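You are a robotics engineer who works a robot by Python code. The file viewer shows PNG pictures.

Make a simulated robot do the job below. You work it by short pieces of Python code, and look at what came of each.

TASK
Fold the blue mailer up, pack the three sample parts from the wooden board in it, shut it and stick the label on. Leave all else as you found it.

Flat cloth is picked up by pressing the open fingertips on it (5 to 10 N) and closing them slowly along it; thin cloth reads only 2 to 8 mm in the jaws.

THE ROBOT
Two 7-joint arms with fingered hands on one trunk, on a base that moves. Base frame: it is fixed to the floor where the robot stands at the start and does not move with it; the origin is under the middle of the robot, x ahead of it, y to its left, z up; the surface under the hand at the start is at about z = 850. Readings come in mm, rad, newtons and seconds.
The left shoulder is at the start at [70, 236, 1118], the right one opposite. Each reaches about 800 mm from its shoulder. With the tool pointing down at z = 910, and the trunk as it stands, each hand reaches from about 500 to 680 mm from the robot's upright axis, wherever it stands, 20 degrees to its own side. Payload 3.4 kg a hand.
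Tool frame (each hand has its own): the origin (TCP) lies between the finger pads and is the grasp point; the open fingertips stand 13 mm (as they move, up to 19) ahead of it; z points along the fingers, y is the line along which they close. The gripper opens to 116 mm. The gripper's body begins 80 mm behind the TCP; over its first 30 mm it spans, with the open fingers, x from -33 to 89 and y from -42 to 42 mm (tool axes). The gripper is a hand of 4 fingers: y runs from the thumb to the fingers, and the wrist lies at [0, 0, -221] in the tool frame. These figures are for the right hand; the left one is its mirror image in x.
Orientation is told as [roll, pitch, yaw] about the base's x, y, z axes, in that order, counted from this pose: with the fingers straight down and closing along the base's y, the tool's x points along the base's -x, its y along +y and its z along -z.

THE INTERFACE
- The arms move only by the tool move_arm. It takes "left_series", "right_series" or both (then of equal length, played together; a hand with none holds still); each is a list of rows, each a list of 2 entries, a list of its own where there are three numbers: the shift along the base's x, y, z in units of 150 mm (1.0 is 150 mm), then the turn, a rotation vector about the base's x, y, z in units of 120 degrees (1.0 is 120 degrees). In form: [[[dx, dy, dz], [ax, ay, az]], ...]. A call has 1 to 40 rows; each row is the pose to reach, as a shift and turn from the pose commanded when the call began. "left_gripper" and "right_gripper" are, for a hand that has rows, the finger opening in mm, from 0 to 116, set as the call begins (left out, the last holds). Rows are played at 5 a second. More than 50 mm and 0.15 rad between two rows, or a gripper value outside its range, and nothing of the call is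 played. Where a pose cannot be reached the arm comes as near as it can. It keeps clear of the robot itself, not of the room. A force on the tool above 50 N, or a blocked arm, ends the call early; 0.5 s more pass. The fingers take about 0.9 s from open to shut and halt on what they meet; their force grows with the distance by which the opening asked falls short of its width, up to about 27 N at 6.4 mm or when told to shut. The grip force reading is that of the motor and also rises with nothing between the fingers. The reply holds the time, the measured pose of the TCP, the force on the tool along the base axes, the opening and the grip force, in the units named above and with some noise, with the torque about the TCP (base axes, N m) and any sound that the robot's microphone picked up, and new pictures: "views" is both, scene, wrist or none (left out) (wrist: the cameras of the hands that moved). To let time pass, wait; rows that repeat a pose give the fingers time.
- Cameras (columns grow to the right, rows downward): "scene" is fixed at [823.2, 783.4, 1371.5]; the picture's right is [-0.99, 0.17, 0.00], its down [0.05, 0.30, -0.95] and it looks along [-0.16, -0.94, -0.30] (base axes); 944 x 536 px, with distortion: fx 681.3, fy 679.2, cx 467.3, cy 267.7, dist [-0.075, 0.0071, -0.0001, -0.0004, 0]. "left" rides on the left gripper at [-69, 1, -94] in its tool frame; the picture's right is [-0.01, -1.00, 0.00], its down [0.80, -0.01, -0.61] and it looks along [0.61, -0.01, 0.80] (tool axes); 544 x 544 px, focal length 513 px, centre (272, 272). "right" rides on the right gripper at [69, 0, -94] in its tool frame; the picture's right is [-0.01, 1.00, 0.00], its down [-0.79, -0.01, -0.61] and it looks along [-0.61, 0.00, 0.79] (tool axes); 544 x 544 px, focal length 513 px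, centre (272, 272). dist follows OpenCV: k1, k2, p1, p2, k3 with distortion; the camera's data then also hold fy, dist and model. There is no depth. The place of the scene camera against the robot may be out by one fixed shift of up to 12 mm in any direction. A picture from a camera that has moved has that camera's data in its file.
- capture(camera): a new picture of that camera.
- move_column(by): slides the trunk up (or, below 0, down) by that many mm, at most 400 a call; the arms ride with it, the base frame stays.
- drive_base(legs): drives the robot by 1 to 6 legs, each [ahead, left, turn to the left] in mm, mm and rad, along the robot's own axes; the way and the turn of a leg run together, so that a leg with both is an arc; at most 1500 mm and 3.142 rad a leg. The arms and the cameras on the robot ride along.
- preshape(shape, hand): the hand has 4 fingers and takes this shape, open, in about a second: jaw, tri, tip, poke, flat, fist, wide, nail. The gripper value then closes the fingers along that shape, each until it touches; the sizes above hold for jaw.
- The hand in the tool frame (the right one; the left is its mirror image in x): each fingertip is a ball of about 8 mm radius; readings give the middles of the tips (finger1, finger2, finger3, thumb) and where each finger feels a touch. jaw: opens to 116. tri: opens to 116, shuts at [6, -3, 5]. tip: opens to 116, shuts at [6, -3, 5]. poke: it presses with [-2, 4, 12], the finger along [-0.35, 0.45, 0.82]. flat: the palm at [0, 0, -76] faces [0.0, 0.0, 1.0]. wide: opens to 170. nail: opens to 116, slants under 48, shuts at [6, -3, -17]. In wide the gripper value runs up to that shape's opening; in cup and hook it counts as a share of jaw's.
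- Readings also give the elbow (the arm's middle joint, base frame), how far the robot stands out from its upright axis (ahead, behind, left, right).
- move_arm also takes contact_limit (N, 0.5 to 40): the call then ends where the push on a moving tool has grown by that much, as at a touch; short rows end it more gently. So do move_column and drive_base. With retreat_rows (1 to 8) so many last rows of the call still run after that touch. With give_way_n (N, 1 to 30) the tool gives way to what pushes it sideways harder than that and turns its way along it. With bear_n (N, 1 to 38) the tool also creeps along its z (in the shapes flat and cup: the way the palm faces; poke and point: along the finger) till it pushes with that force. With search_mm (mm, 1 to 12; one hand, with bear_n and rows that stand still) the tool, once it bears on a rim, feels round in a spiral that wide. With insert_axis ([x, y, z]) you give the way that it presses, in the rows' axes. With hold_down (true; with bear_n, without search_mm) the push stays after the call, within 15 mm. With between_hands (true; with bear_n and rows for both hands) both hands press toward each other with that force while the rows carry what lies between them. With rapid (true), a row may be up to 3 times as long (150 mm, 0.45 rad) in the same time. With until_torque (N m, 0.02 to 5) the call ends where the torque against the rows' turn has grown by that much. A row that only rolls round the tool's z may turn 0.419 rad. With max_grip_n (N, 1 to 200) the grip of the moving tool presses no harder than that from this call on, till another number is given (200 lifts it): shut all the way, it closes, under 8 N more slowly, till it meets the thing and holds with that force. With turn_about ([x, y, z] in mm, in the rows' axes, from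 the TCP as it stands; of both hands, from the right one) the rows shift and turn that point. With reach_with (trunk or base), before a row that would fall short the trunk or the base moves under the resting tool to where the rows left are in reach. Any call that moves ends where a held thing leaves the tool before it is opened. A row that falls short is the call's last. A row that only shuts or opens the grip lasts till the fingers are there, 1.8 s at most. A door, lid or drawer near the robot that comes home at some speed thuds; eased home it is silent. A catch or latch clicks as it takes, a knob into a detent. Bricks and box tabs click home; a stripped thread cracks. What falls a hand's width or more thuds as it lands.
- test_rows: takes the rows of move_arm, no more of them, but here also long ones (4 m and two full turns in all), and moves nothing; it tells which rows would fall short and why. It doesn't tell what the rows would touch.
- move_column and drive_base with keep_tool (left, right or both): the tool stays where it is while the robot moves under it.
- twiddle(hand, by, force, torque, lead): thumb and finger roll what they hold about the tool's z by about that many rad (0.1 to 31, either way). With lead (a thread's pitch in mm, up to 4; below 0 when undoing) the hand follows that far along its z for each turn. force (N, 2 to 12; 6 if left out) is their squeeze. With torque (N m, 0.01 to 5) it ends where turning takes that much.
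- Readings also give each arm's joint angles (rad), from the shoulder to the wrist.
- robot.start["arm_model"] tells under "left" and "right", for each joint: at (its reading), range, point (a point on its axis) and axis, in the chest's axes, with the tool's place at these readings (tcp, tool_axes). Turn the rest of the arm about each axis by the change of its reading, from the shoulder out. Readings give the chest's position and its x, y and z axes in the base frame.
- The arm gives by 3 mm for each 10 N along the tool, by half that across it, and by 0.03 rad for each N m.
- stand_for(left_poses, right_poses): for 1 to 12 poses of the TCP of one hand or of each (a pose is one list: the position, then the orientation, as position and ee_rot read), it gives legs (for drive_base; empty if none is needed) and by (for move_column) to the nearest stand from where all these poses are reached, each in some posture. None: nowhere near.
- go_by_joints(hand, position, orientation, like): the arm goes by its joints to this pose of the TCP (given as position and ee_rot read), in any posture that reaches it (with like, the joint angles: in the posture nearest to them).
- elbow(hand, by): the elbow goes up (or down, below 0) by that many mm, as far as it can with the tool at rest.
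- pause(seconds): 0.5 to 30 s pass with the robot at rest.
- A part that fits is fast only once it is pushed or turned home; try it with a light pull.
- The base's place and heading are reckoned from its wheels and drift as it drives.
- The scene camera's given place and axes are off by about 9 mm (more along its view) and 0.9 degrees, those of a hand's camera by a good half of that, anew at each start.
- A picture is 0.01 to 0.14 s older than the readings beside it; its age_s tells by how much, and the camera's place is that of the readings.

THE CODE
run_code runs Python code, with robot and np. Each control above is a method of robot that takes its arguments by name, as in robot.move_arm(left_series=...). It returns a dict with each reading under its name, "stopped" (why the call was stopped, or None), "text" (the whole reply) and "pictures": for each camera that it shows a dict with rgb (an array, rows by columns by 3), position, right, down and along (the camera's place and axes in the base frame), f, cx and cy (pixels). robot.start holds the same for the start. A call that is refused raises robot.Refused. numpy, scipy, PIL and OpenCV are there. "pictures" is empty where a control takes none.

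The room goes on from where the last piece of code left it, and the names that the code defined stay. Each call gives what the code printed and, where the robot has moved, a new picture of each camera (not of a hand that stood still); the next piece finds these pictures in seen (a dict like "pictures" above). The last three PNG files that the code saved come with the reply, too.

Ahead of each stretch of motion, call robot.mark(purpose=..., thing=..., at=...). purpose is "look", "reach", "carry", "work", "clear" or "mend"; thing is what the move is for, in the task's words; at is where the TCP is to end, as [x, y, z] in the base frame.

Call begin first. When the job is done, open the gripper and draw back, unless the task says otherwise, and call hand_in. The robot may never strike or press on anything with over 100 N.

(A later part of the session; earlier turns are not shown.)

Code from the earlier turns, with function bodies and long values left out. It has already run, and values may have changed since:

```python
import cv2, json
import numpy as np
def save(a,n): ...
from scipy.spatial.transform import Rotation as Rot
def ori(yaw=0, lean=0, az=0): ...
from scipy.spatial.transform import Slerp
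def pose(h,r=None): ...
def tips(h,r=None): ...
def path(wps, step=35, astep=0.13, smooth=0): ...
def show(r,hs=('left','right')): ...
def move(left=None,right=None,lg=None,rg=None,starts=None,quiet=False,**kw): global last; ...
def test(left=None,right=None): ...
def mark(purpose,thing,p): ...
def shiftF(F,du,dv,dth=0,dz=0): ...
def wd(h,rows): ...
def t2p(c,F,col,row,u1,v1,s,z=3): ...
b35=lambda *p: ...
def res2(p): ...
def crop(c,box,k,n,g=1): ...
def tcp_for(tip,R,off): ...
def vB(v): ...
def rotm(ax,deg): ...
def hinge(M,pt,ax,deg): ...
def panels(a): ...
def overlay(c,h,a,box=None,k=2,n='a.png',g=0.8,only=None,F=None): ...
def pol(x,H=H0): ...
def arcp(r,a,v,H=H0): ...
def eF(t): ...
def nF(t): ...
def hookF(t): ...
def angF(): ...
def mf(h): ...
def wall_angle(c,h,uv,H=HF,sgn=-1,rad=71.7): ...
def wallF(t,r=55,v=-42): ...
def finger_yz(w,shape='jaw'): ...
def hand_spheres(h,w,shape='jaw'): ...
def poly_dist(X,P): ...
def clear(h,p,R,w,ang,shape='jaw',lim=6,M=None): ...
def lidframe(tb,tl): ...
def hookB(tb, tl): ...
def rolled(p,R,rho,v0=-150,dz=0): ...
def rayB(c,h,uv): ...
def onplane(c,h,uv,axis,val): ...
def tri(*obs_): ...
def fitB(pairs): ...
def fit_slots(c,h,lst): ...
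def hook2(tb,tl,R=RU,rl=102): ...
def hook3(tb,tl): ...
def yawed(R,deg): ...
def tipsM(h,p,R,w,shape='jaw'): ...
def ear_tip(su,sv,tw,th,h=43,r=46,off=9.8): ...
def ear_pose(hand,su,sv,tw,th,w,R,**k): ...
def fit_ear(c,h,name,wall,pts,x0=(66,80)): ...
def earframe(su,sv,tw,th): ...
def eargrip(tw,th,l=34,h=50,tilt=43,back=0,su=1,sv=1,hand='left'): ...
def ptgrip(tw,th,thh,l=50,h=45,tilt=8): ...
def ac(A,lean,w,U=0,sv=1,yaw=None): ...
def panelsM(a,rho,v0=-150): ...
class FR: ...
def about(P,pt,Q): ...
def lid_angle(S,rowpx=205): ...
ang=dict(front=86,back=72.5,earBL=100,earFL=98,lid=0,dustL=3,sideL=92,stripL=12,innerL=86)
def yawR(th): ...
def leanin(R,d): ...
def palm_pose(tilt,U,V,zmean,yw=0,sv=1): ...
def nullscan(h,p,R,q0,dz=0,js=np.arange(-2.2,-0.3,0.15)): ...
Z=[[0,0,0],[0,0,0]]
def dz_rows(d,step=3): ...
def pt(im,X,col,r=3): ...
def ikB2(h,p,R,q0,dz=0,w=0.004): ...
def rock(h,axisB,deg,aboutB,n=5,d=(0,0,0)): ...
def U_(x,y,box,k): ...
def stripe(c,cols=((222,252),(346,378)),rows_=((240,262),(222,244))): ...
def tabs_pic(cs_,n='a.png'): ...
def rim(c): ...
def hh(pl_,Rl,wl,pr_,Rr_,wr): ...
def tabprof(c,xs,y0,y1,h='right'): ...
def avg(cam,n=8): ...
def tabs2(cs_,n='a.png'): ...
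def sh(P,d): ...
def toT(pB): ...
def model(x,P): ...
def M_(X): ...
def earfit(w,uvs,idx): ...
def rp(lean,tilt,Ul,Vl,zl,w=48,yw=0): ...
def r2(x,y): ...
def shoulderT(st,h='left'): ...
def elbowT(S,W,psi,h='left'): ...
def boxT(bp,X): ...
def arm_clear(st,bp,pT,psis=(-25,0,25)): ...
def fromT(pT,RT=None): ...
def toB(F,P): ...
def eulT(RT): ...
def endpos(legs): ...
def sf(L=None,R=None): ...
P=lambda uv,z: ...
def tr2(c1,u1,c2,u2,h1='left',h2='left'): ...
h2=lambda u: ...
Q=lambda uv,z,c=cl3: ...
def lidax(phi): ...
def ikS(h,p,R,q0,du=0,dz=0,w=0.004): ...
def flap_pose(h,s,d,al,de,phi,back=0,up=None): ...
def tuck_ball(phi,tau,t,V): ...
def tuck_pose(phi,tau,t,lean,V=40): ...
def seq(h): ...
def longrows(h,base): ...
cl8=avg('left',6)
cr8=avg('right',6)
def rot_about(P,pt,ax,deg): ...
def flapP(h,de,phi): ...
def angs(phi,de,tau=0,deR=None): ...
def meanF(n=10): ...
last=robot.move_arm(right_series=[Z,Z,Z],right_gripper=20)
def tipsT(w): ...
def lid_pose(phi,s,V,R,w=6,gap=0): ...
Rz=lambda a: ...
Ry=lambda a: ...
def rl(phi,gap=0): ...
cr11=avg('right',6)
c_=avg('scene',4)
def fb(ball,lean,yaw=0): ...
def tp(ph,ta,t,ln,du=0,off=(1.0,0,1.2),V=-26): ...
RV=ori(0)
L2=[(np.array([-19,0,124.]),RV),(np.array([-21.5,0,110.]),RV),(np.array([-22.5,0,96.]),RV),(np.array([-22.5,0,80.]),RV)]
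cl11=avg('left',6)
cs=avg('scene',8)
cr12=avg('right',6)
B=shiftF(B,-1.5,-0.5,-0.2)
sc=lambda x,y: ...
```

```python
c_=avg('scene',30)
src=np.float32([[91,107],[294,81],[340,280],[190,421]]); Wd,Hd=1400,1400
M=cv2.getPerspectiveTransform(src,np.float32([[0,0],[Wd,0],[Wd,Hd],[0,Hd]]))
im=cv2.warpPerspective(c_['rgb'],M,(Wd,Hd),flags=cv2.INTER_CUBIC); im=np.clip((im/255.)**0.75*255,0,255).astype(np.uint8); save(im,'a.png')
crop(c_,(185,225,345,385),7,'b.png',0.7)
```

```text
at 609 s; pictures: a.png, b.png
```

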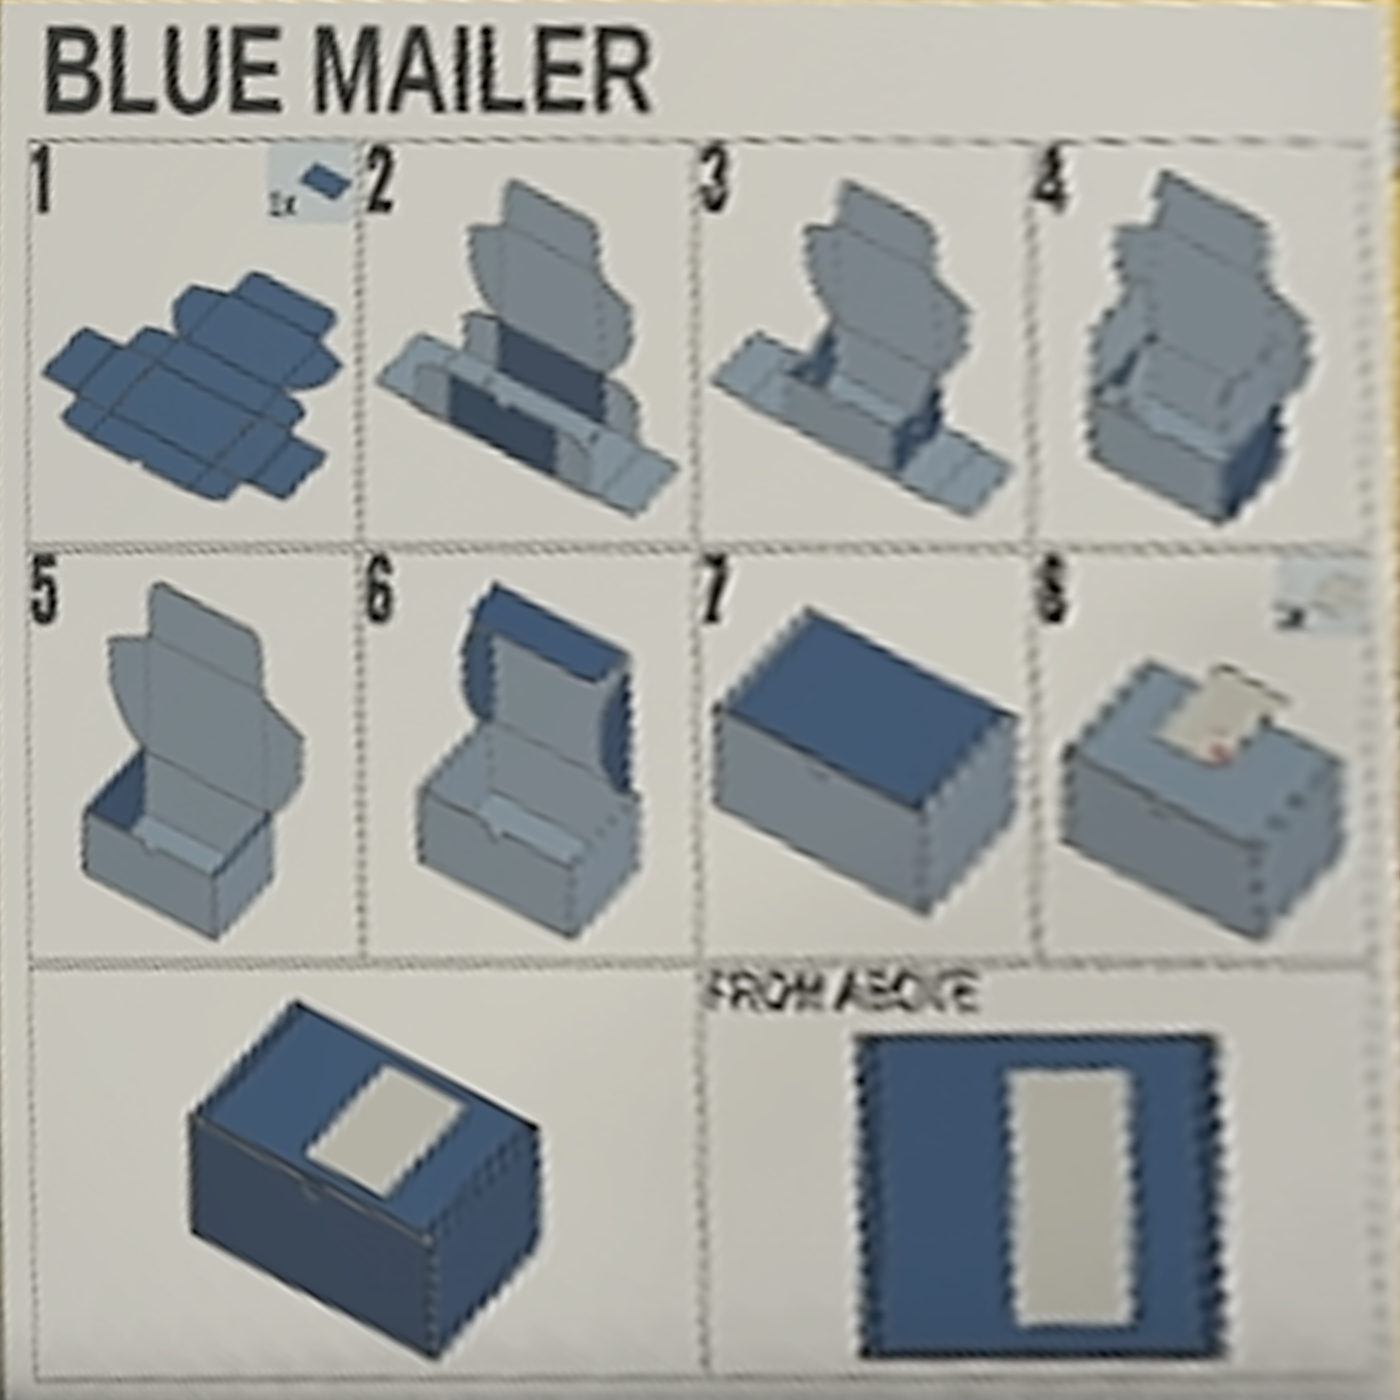

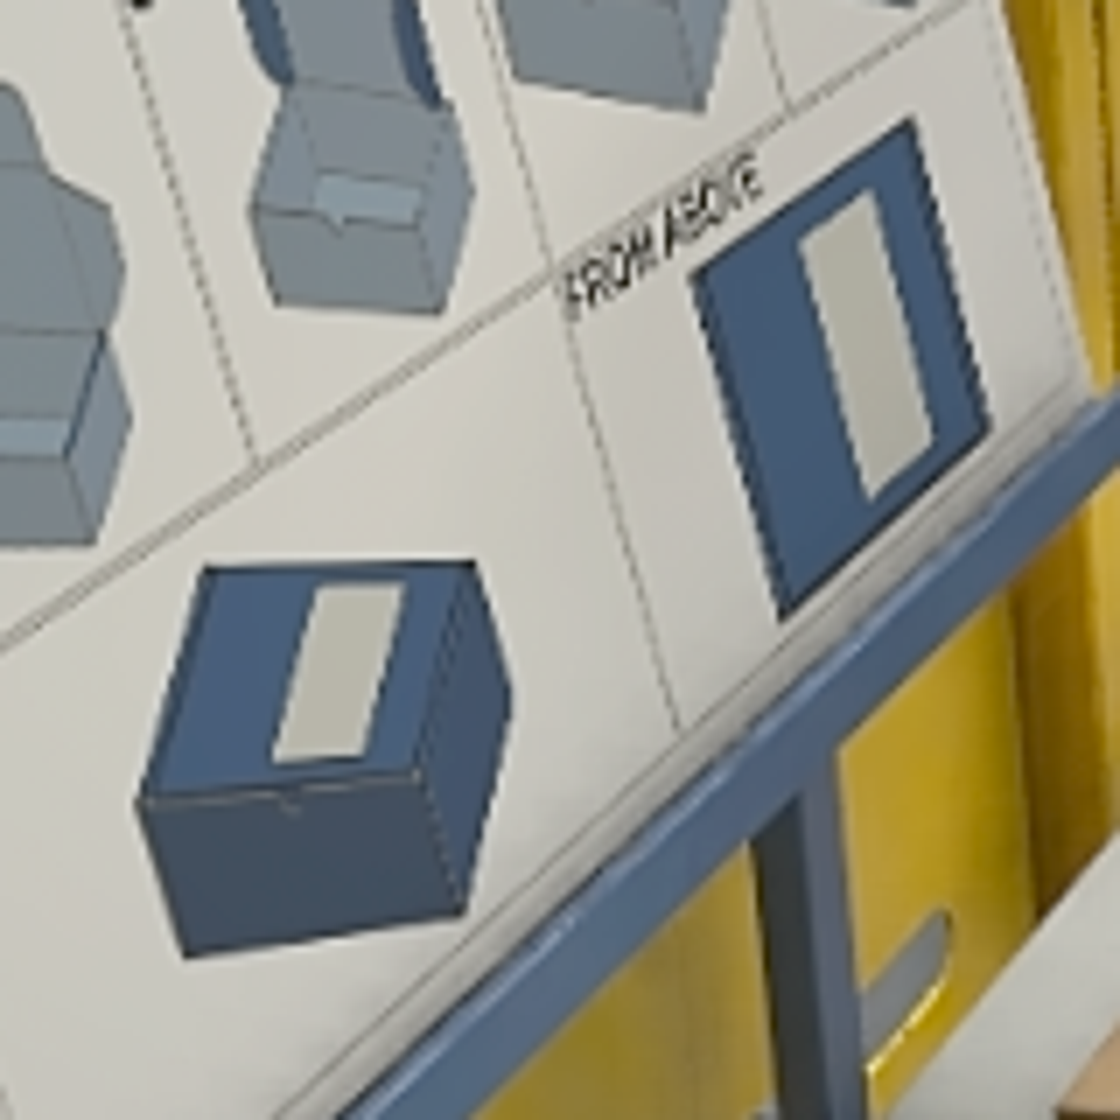

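```python
LAB=[B.w(p) for p in ([151.7,12.8,83],[264.9,39.9,83],[246,114.9,83],[133,86,83])]
p0,R0_=pose('left')
d=np.array([0,0,-5.0])
L=[(p0+d*0.6,R0_),(p0+d,R0_)]+[(p0+d+[-u,0,0],R0_) for u in (5,16,30,44,55,60)]
mark('work','mailer (press lid home, draw it clear of the dispenser)',L[-1][0])
move(left=L); show(last,['right'])
cl11=avg('left',6); crop(cl11,(0,0,544,544),2,'a.png',0.6)
cs=avg('scene',8); crop(cs,(470,200,650,350),5.5,'b.png',0.6)
cr12=avg('right',6); crop(cr12,(0,0,544,544),2,'c.png',0.6)
```

```text
t 611.1 stopped None
  left [-77.3  -0.3  85.5] z [ 0.02  0.   -1.  ] y [-0.01  1.    0.  ] F [ 5.6  0.4 11.2] w 41.1 g 0.0 q [ 1.75  0.25 -1.91  1.62 -1.43  1.26 -0.27]
  | left_touch: [[-22.0, 29.8, 12.9], [22.6, 29.6, 13.4], [23.0, -30.3, 12.8], [-21.9, -30.6, 13.7]]
  | left joints allow a turn about the tool's z of: [2.618, -3.316]
  | stops so far: 2, the hardest at 54 N
t 611.1 stopped None
  right [104.3 -60.   63.3] z [ 0.04  0.5  -0.86] y [-0.07  0.86  0.5 ] F [-0.7 -0.1 -1.4] w 19.4 g 0.0 q [ 1.42  0.28 -1.64  0.76  2.03 -1.13 -1.28]
  | left_touch: [[-22.0, 29.8, 12.9], [22.6, 29.6, 13.4], [23.0, -30.3, 12.8], [-21.9, -30.6, 13.7]]
  | left joints allow a turn about the tool's z of: [2.618, -3.316]
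  | stops so far: 2, the hardest at 54 N
at 611 s; pictures: scene, left, a.png, b.png, c.png
```

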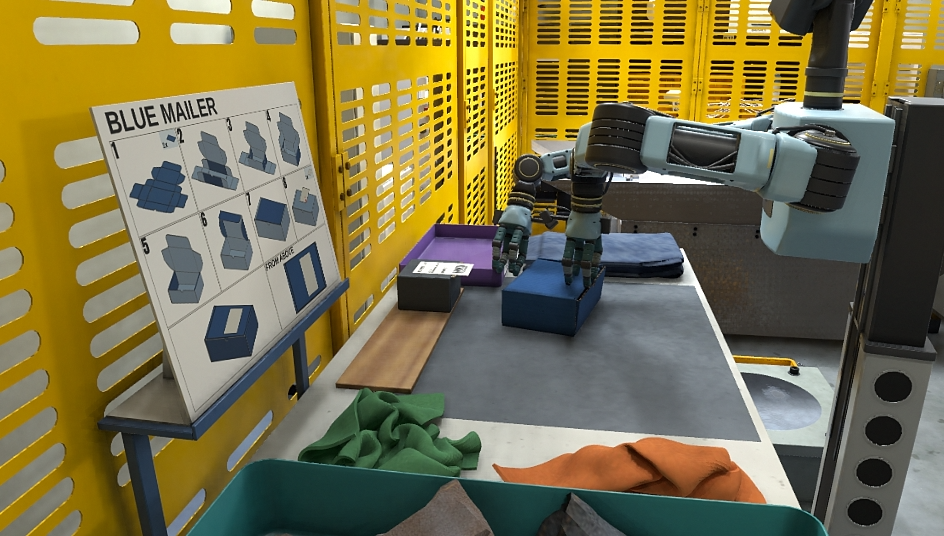

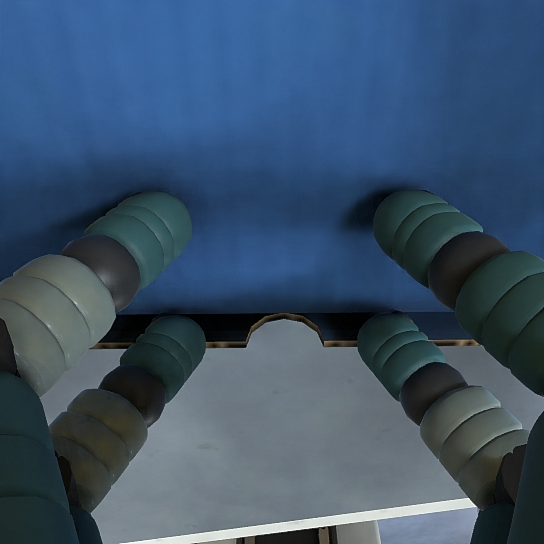

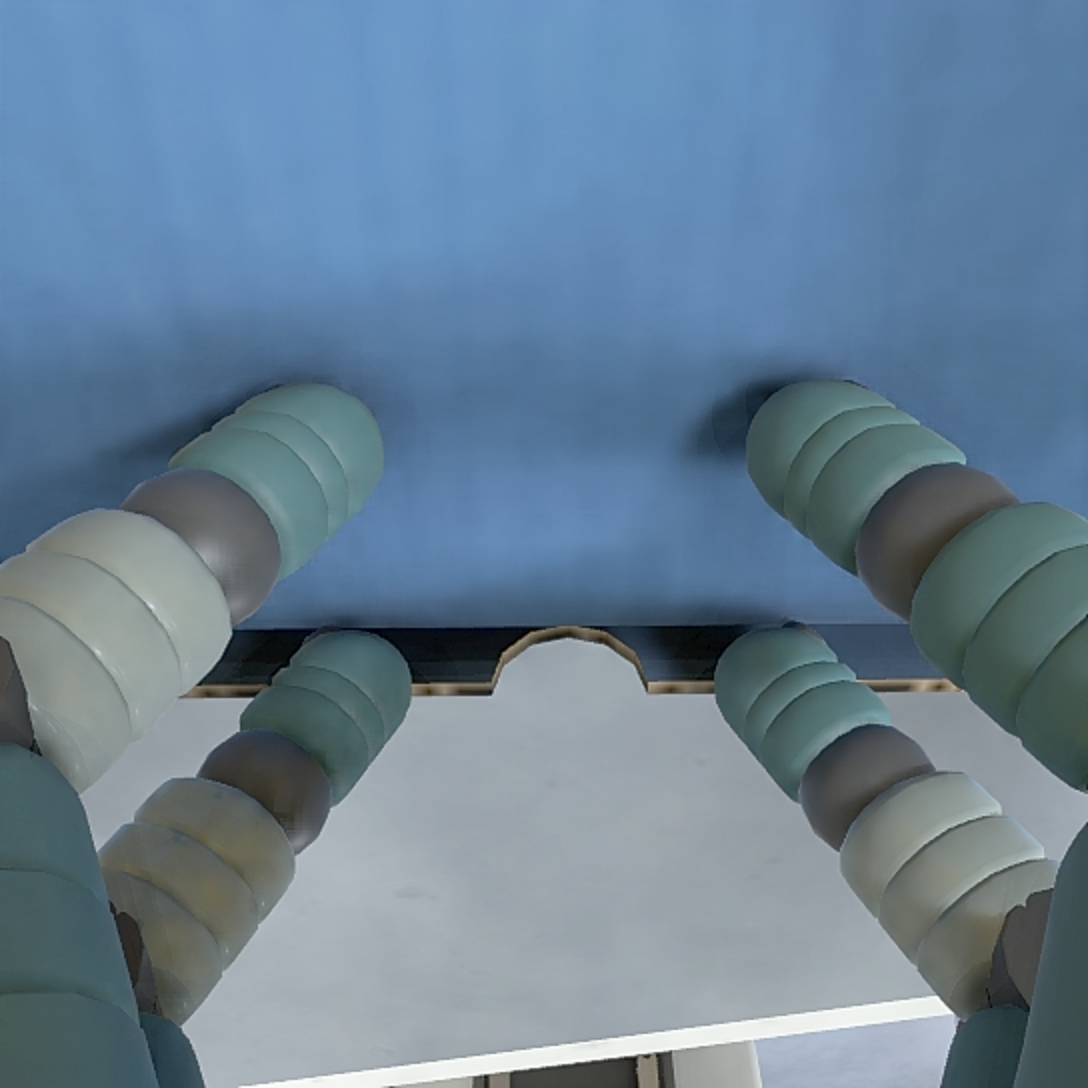

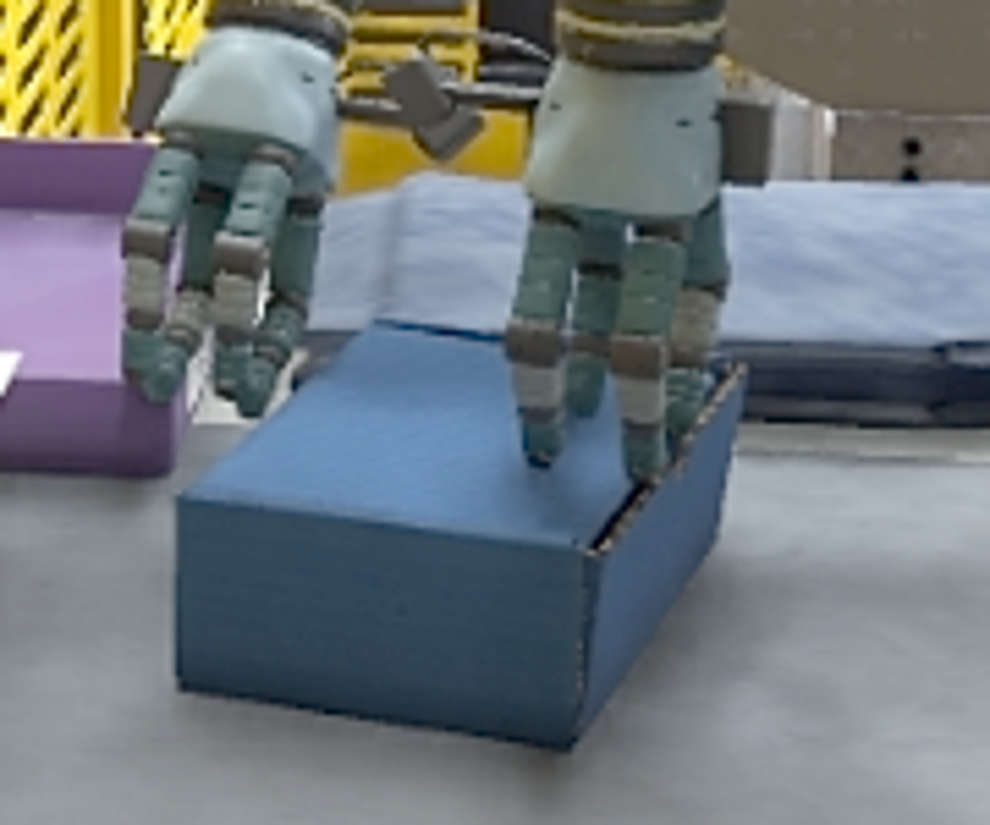

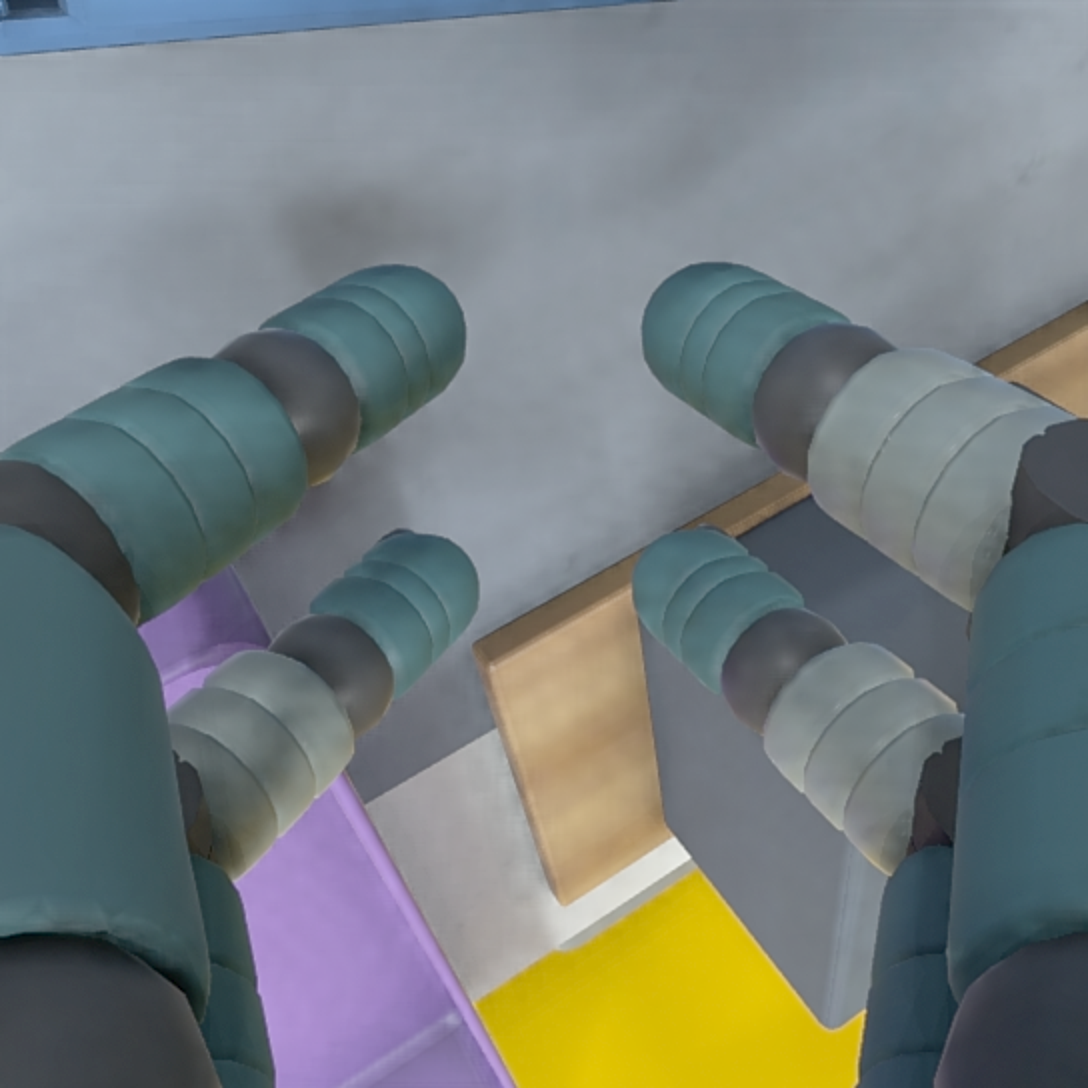

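```python
print('wall top',onplane(cl11,'left',h2([[220,690],[460,688],[940,686]]),2,74.5).round(1),'notch',onplane(cl11,'left',h2([[494,688],[646,687]]),2,74.5).round(1))
print('lid edge',onplane(cl11,'left',h2([[240,629],[900,623]]),2,71).round(1))
print('back edge',onplane(cr12,'right',h2([[2,55],[300,28],[640,3]]),2,74.5).round(1))
print('scene feet',onplane(cs,'scene',np.array([[470+572/5.5,200+752/5.5],[470+179/5.5,200+690/5.5]]),2,0).round(1))
```

```text
wall top [[-100.5   47.6   74.5]
 [-100.4   14.1   74.5]
 [-100.5  -53.4   74.5]] notch [[-100.4    9.3   74.5]
 [-100.4  -12.    74.5]]
lid edge [[-92.3  44.2  71. ]
 [-91.9 -46.9  71. ]]
back edge [[  48.6 -107.9   74.5]
 [  48.3  -90.    74.5]
 [  48.3  -63.1   74.5]]
scene feet [[-98.  119.6   0. ]
 [ 45.2 120.7   0. ]]
at 611 s; pictures: none, as the robot has not moved
```

```python
B=shiftF(B,-25.4,-0.8,0.1); HG=np.array([73.5,0,74.3])
A5=dict(ang); A5.update(back=88.5,front=87,lid=92.5,dustL=88,dustR=88,tuck=88)
LB=np.array([B.b(p) for p in LAB]); print(LB.round(1))
ex=(LB[1]+LB[2]-LB[0]-LB[3]); ex[2]=0; ex/=np.linalg.norm(ex); psi=np.degrees(np.arctan2(ex[1],ex[0])); nc=(LB[0]+LB[3])/2; print(psi,nc)
def lab_pose(tilt,inn,dz=0,w=0):
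    R=ori(90+psi,90-tilt,180+psi); c=nc+inn*ex+[0,0,dz]; return c-5*R[:,2],R
for tilt in(25,28,31):
    print(tilt)
    for inn,dz,w in((-16,4,22),(0,0,22),(14,0,22),(14,0,0)):
        p,R=lab_pose(tilt,inn,dz); print('  ',inn,p.round(),list(clear('right',p,R,w,A5,lim=25).items())[:3])
    q,e,E=ikS('right',p,R,[1.5,0.6,-1.6,1.2,1.2,-1.0,-2.0]); print('  ',q.round(2),e,E.round(),wd('right',[(p,R)]))
    Rp=ori(90,90-tilt,180); c=np.array([59-102*np.cos(np.radians(tilt)),-19,75.5+102*np.sin(np.radians(tilt))]); pp=c-5*Rp[:,2]
    q,e,E=ikS('right',pp,Rp,q); print('   place',pp.round(),q.round(2),e,E.round(),wd('right',[(pp,Rp)]),list(clear('right',pp,Rp,10,A5,lim=25).items())[:3])
```

```text
[[177.1  13.3  83. ]
 [290.4  40.2  83. ]
 [271.6 115.2  83. ]
 [158.6  86.5  83. ]]
13.805050197074003 [167.83735999  49.90714471  83.        ]
25
   -16 [148.  45.  89.] [('f2p/lid', -2.9), ('f2p/back', -2.4), ('f1p/lid', 5.2)]
   0 [163.  49.  85.] [('f2p/lid', 8.5), ('body/back', 8.6), ('f2p/back', 9.0)]
   14 [177.  52.  85.] [('body/back', 10.8), ('body/lid', 11.4), ('f2p/lid', 19.9)]
   14 [177.  52.  85.] [('body/back', 10.8), ('body/lid', 11.4), ('f2p/back', 20.7)]
   [ 1.29  0.14 -1.76  1.21  0.13 -0.86 -1.54] 0.0005740120883599529 [-160. -248.  274.] [508.]
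   place [-38. -19. 121.] [ 1.25  0.37 -1.81  2.16  0.03 -1.79 -1.33] 0.0025305869015144777 [-173. -313.  263.] [324.] [('f1l/front', 13.7), ('f2l/front', 13.7), ('f1p/front', 14.2)]
28
   -16 [148.  45.  89.] [('f2p/back', -1.0), ('f2p/lid', -1.0), ('f2l/back', 5.5)]
   0 [164.  49.  85.] [('f2p/lid', 10.2), ('f2p/back', 10.6), ('body/back', 13.6)]
   14 [177.  52.  85.] [('body/back', 15.6), ('body/lid', 16.3), ('f2p/lid', 22.3)]
   14 [177.  52.  85.] [('body/back', 15.6), ('body/lid', 16.3), ('f2p/lid', 23.7)]
   [ 1.32  0.13 -1.75  1.2   0.24 -0.85 -1.61] 0.0005143557214442562 [-158. -246.  280.] [509.]
   place [-35. -19. 126.] [ 1.37  0.36 -1.85  2.17  0.19 -1.76 -1.26] 0.007742609472673121 [-163. -310.  292.] [322.] [('f1p/front', 20.5), ('f2p/front', 20.5), ('f1l/front', 20.6)]
31
   -16 [148.  45.  90.] [('f2p/lid', -0.5), ('f2p/back', 0.3), ('f2l/lid', 3.7)]
   0 [164.  49.  86.] [('f2p/lid', 11.9), ('f2p/back', 12.7), ('body/back', 18.5)]
   14 [177.  52.  86.] [('body/back', 20.6), ('body/lid', 21.3), ('f2p/lid', 24.0)]
   14 [177.  52.  86.] [('body/back', 20.6), ('body/lid', 21.3)]
   [ 1.35  0.12 -1.76  1.19  0.34 -0.85 -1.67] 0.0004534532906141514 [-156. -244.  287.] [511.]
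   place [-33. -19. 131.] [ 1.51  0.34 -1.9   2.17  0.36 -1.71 -1.18] 0.008828634504761425 [-156. -304.  328.] [322.] []
at 611 s; pictures: none, as the robot has not moved
```

```python
ey=np.array([-ex[1],ex[0],0]); TILT=28
def lab_pose(inn,side=0,dz=0,tilt=TILT):
    R=ori(90+psi,90-tilt,180+psi); c=nc+inn*ex+side*ey+[0,0,dz]; return c-5*R[:,2],R
def obst():
    P=lambda i,s,z: np.r_[(nc+i*ex+s*ey)[:2],z]
    return {'blockF':np.array([P(33,-58,0),P(33,58,0),P(33,58,82),P(33,-58,82)]),'blockR':np.array([P(33,-58,0),P(140,-58,0),P(140,-58,82),P(33,-58,82)]),
     'blockT':np.array([P(33,-58,82),P(140,-58,82),P(140,58,82),P(33,58,82)]),'lip':np.array([P(25,-50,81),P(33,-50,81),P(33,50,81),P(25,50,81)]),'label':LB,
     'tray':np.array([[150,-92,42.],[420,-35,42],[490,-400,42],[235,-480,42]])}
def oclear(h,p,R,w,lim=12):
    nm,C,r=hand_spheres(h,w); X=p+C@R.T; out={}
    for k,P in obst().items():
        d=poly_dist(X,P)-r
        if d.min()<lim: out[nm[d.argmin()]+'/'+k]=round(float(d.min()),1)
    out.update(dict(list(clear(h,p,R,w,A5,lim=lim).items())[:2])); return out
S=lab_pose(9,-76,1)
p0,R0_=pose('right'); mid=Slerp([0,1],Rot.from_matrix([R0_,S[1]]))
Rr=path([(p0,R0_),(p0+[8,0,30],mid(0.12).as_matrix()),(np.array([165,-45,108.]),mid(0.55).as_matrix()),(S[0]+[-6,-4,8],mid(0.92).as_matrix()),S],step=30,astep=0.14,smooth=1)
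pl,Rl=pose('left'); WL=(np.array([15,178,160.]),ori(0,10,180))
L=[(pl+[3,0,6],Rl),(pl+[4,3,22],Rl)]+path([(pl+[4,3,22],Rl),(np.array([-30,70,140.]),ori(0,5,180)),WL],step=36,smooth=1)
L=L+[L[-1]]*(len(Rr)-len(L))
q=last['right_joint angles']
for (p,R),(a,b) in zip(Rr,L):
    q,e,E=ikS('right',p,R,q); print(p.round(),q.round(2),round(e,1),oclear('right',p,R,26),hh(a,b,40,p,R,26)[0])
for s in(-60,-40,-20,0): print(s,oclear('right',*lab_pose(9+5*(s+76)/76,s),26),hh(*WL,40,*lab_pose(14,s),26)[0])
test(L,Rr)
```

```text
[134. -59.  79.] [ 1.47  0.29 -1.66  0.81  1.97 -1.12 -1.31] 0.0 {} 80.5
[138. -59.  90.] [ 1.51  0.3  -1.69  0.87  1.91 -1.11 -1.33] 0.0 {} 80.8
[142. -57.  96.] [ 1.55  0.3  -1.73  0.92  1.85 -1.08 -1.35] 0.0 {} 98.8
[146. -55.  98.] [ 1.57  0.29 -1.76  0.97  1.77 -1.05 -1.37] 0.0 {} 104.8
[150. -53. 100.] [ 1.6   0.29 -1.8   1.03  1.7  -1.01 -1.39] 0.0 {} 113.2
[154. -51. 102.] [ 1.62  0.29 -1.84  1.08  1.62 -0.97 -1.4 ] 0.0 {} 127.3
[158. -49. 104.] [ 1.65  0.28 -1.88  1.13  1.53 -0.93 -1.41] 0.0 {} 134.5
[162. -47. 106.] [ 1.67  0.28 -1.92  1.18  1.44 -0.9  -1.41] 0.0 {} 146.5
[166. -44. 107.] [ 1.69  0.28 -1.97  1.23  1.34 -0.86 -1.4 ] 0.0 {} 140.6
[169. -41. 105.] [ 1.7   0.27 -2.01  1.27  1.22 -0.82 -1.38] 0.0 {} 136.2
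[172. -38. 103.] [ 1.71  0.26 -2.05  1.3   1.09 -0.79 -1.36] 0.0 {} 134.1
[176. -35. 101.] [ 1.71  0.25 -2.09  1.33  0.95 -0.76 -1.33] 0.0 {} 132.3
[179. -32.  98.] [ 1.7   0.25 -2.12  1.35  0.8  -0.74 -1.3 ] 0.0 {} 129.2
[182. -29.  96.] [ 1.68  0.24 -2.15  1.37  0.64 -0.73 -1.27] 0.0 {} 128.6
[186. -26.  92.] [ 1.66  0.24 -2.17  1.36  0.48 -0.72 -1.25] 0.0 {} 130.7
[190. -23.  86.] [ 1.63  0.23 -2.2   1.35  0.31 -0.7  -1.23] 0.0 {} 135.5
-60 {'f3t/label': 10.8} 118.9
-40 {'f3t/label': 10.5} 100.0
-20 {'f3t/label': 10.5} 80.3
0 {'f3t/label': 10.5} 60.6
TEST every row is in reach
left fingertips at the last pose, as now bent (base frame): [[568.0, -321.0, 1005.0], [537.0, -300.0, 999.0], [506.0, -346.0, 998.0], [536.0, -366.0, 1005.0]]
right fingertips at the last pose, as now bent (base frame): [[562.0, -615.0, 919.0], [575.0, -579.0, 919.0], [591.0, -585.0, 950.0], [578.0, -621.0, 950.0]]
at 611 s; pictures: scene
```

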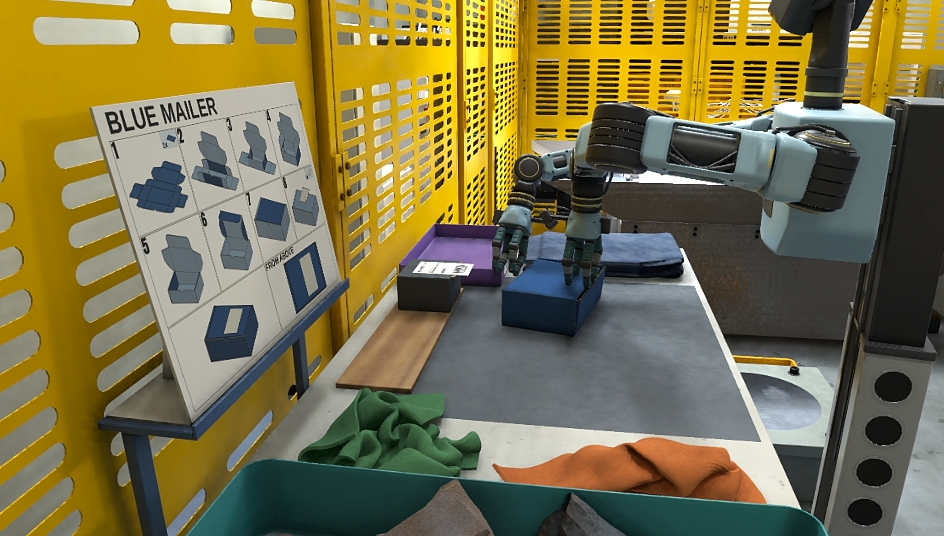

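```python
mark('reach','label',lab_pose(14)[0])
move(L,Rr,rg=26); print(S[0].round(1),np.round(tips('right'),1).tolist(),B.b(last['right_elbow']).round())
cr13=avg('right',8); crop(cr13,(0,0,544,544),2,'a.png',0.9)
cl12=avg('left',6); overlay(cl12,'left',A5,k=2,n='c.png',g=0.6,only=['lid','sideL','front'])
cs=avg('scene',8); crop(cs,(400,200,640,350),4.2,'b.png',0.6)
```

```text
t 615.6 stopped None
  left [ 12.6 178.5 155.4] z [ 0.16  0.   -0.99] y [0. 1. 0.] F [ 0.5 -0.6 -0.2] w 40.3 g 0.0 q [ 1.91  0.75 -1.94  1.76 -1.48  1.31 -0.63]
  right [189.8 -20.4  88. ] z [ 0.86  0.21 -0.47] y [-0.45 -0.11 -0.88] F [ 0.4  0.4 -0.9] w 25.3 g 0.1 q [ 1.62  0.24 -2.18  1.35  0.3  -0.72 -1.23]
  | left joints allow a turn about the tool's z of: [2.269, -3.665]
  | right joints allow a turn about the tool's z of: [5.061, -2.094]
  | stops so far: 2, the hardest at 54 N
[190.4 -22.8  86.3] [[189.3, -39.8, 67.1], [180.9, -3.7, 66.3], [198.8, 1.3, 104.0], [208.2, -35.6, 104.4]] [-153. -280.  352.]
at 616 s; pictures: scene, right, left, a.png, c.png, b.png
```

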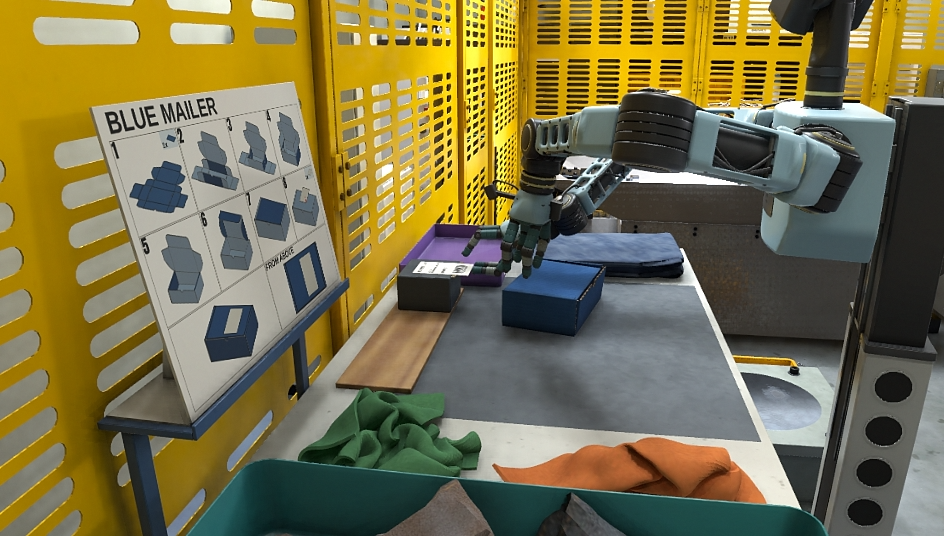

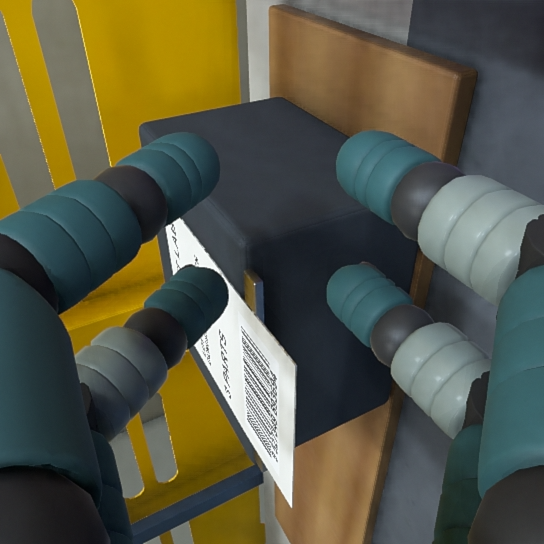

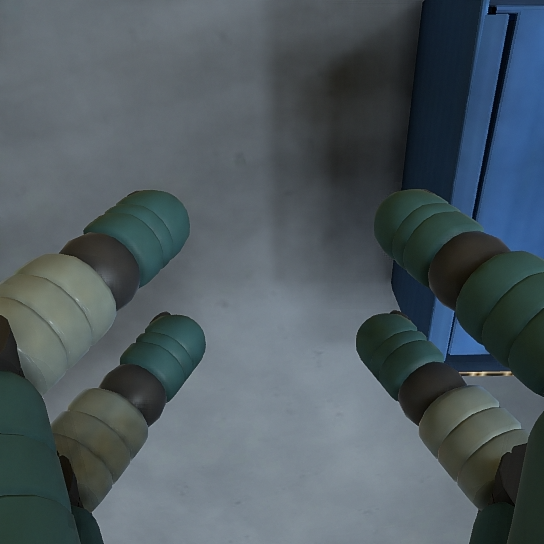

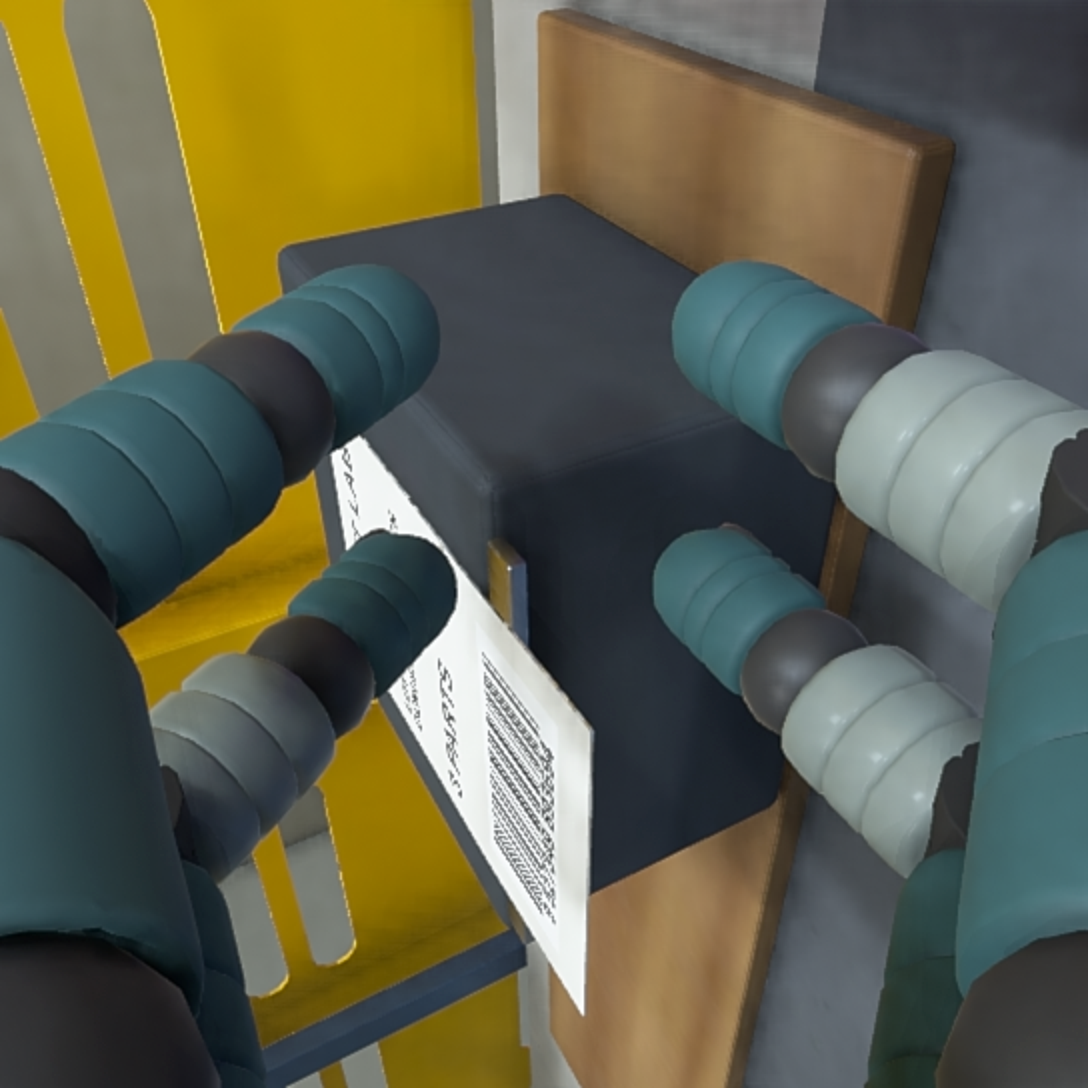

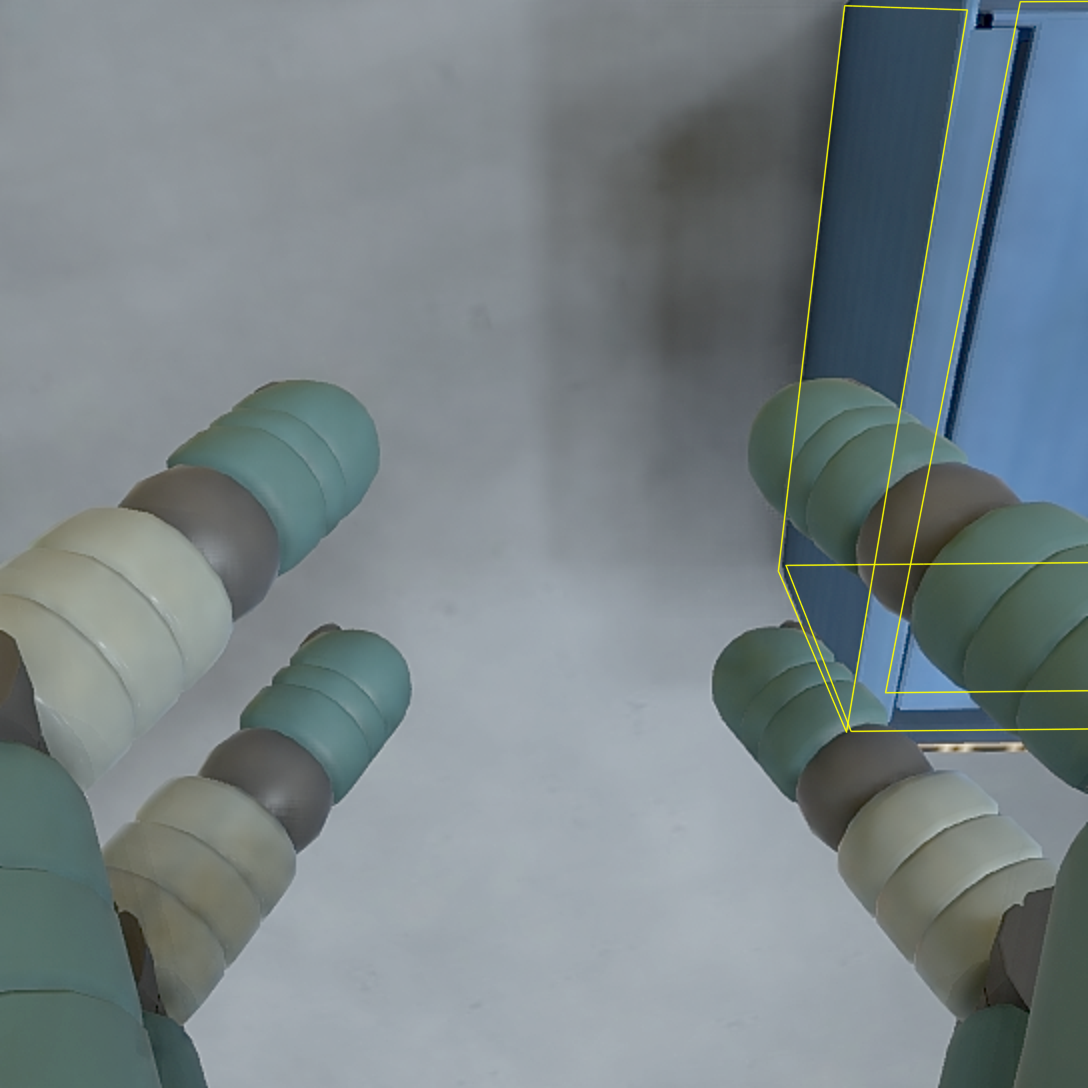

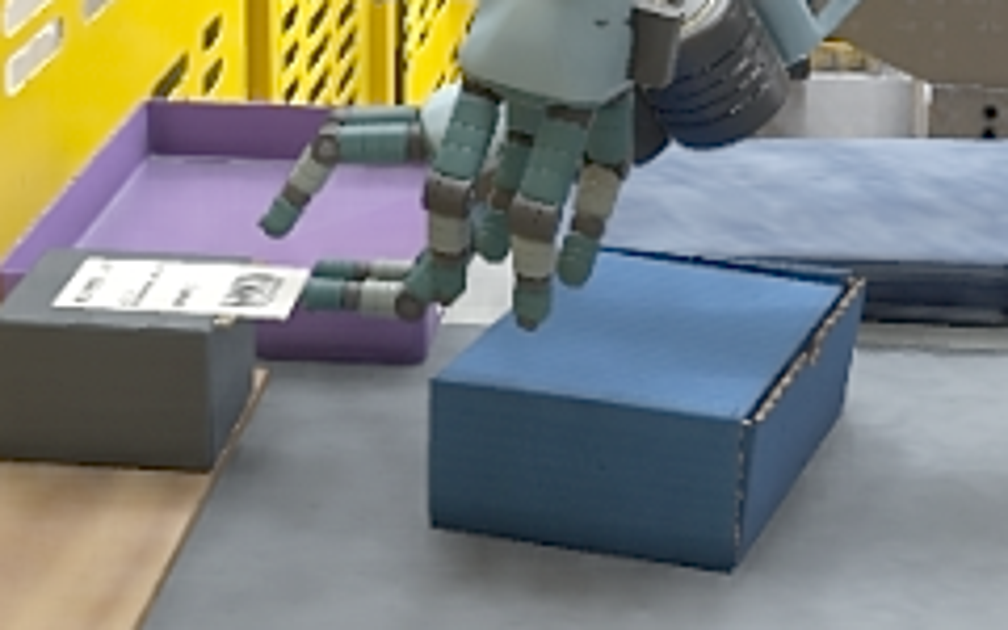

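```python
a=tri((cr13,'right',h2([[592,730]])),(cr11,'right',h2([[619,783]]))); print('near-right',a)
b=tri((cr13,'right',h2([[584,1015]])),(cl8,'left',h2([[156,90]]))); print('near-left',b)
print('lip',tri((cr13,'right',h2([[512,565]])),(cr11,'right',np.array([[270+158/6,340+505/6]]))))
for z in(81,83,85): print(z,onplane(cr13,'right',h2([[592,730],[584,1015],[360,437]]),2,z).round(1).tolist())
print([oclear('right',*lab_pose(i,s),26) for i,s in((10,-55),(12,-30),(14,0))])
```

```text
near-right (array([174.6,  11.6,  84.9]), [1.0, 1.0])
near-left (array([157.1,  85.7,  85.8]), [0.0, 0.0])
lip (array([201.2,   5.8,  85.3]), [0.4, 0.4])
81 [[180.4, 23.3, 81.0], [160.7, 104.8, 81.0], [280.1, 52.6, 81.0]]
83 [[178.2, 18.4, 83.0], [159.2, 96.9, 83.0], [274.2, 46.6, 83.0]]
85 [[176.0, 13.4, 85.0], [157.7, 88.9, 85.0], [268.3, 40.5, 85.0]]
[{'f3t/label': 10.5}, {'f3t/label': 10.5}, {'f3t/label': 10.5}]
at 616 s; pictures: none, as the robot has not moved
```

```python
nc=np.array([166.2,49.4,85.3]); LB[:,2]=85.3
Rr=[lab_pose(i,s) for i,s in((11,-54),(13,-26),(14.5,-6),(15,0))]
move(right=Rr)
cr14=avg('right',6); crop(cr14,(0,0,544,544),2,'a.png',0.9); print(Rr[-1][0].round(1),np.round(tips('right'),1).tolist())
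if 'right_touch' not in last['text']:
    last=robot.move_arm(right_series=[Z,Z],right_gripper=0,max_grip_n=12); show(last,['right']); print(np.round(tips('right'),1).tolist())
    cr15=avg('right',6); crop(cr15,(0,0,544,544),2,'b.png',0.9)
    cs=avg('scene',8); crop(cs,(390,220,510,320),8,'c.png',0.7)
```

```text
t 616.7 stopped None
  right [177.4  52.4  86.7] z [ 0.86  0.21 -0.47] y [-0.45 -0.12 -0.88] F [ 0.1  0.2 -0.1] w 25.3 g 0.1 q [ 1.57  0.04 -2.14  1.22  0.39 -0.78 -1.29]
  | right joints allow a turn about the tool's z of: [4.712, -2.094]
  | stops so far: 2, the hardest at 54 N
[176.5  51.9  87.6] [[177.0, 33.0, 65.9], [168.3, 69.1, 64.9], [186.2, 74.2, 102.6], [195.9, 37.4, 103.1]]
t 618.5 stopped None
  right [176.   51.2  87.5] z [ 0.86  0.22 -0.47] y [-0.45 -0.11 -0.89] F [1.  1.3 3.7] w 0.0 g 12.3 q [ 1.57  0.04 -2.14  1.22  0.39 -0.78 -1.28]
  | left_mean force: [0.02, -0.05, -0.03]
  | right_mean force: [0.27, 0.11, 1.02]
  | right_touch: [[19.4, 1.1, 1.5], [-19.0, 0.5, 2.0], [-18.8, -1.9, 6.4], [19.4, -0.8, 6.0]]
  | right joints allow a turn about the tool's z of: [4.712, -2.094]
  | stops so far: 2, the hardest at 54 N
[[181.8, 32.6, 80.7], [171.6, 70.3, 80.4], [177.7, 71.6, 92.2], [186.9, 34.5, 91.2]]
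at 619 s; pictures: scene, right, a.png, b.png, c.png
```

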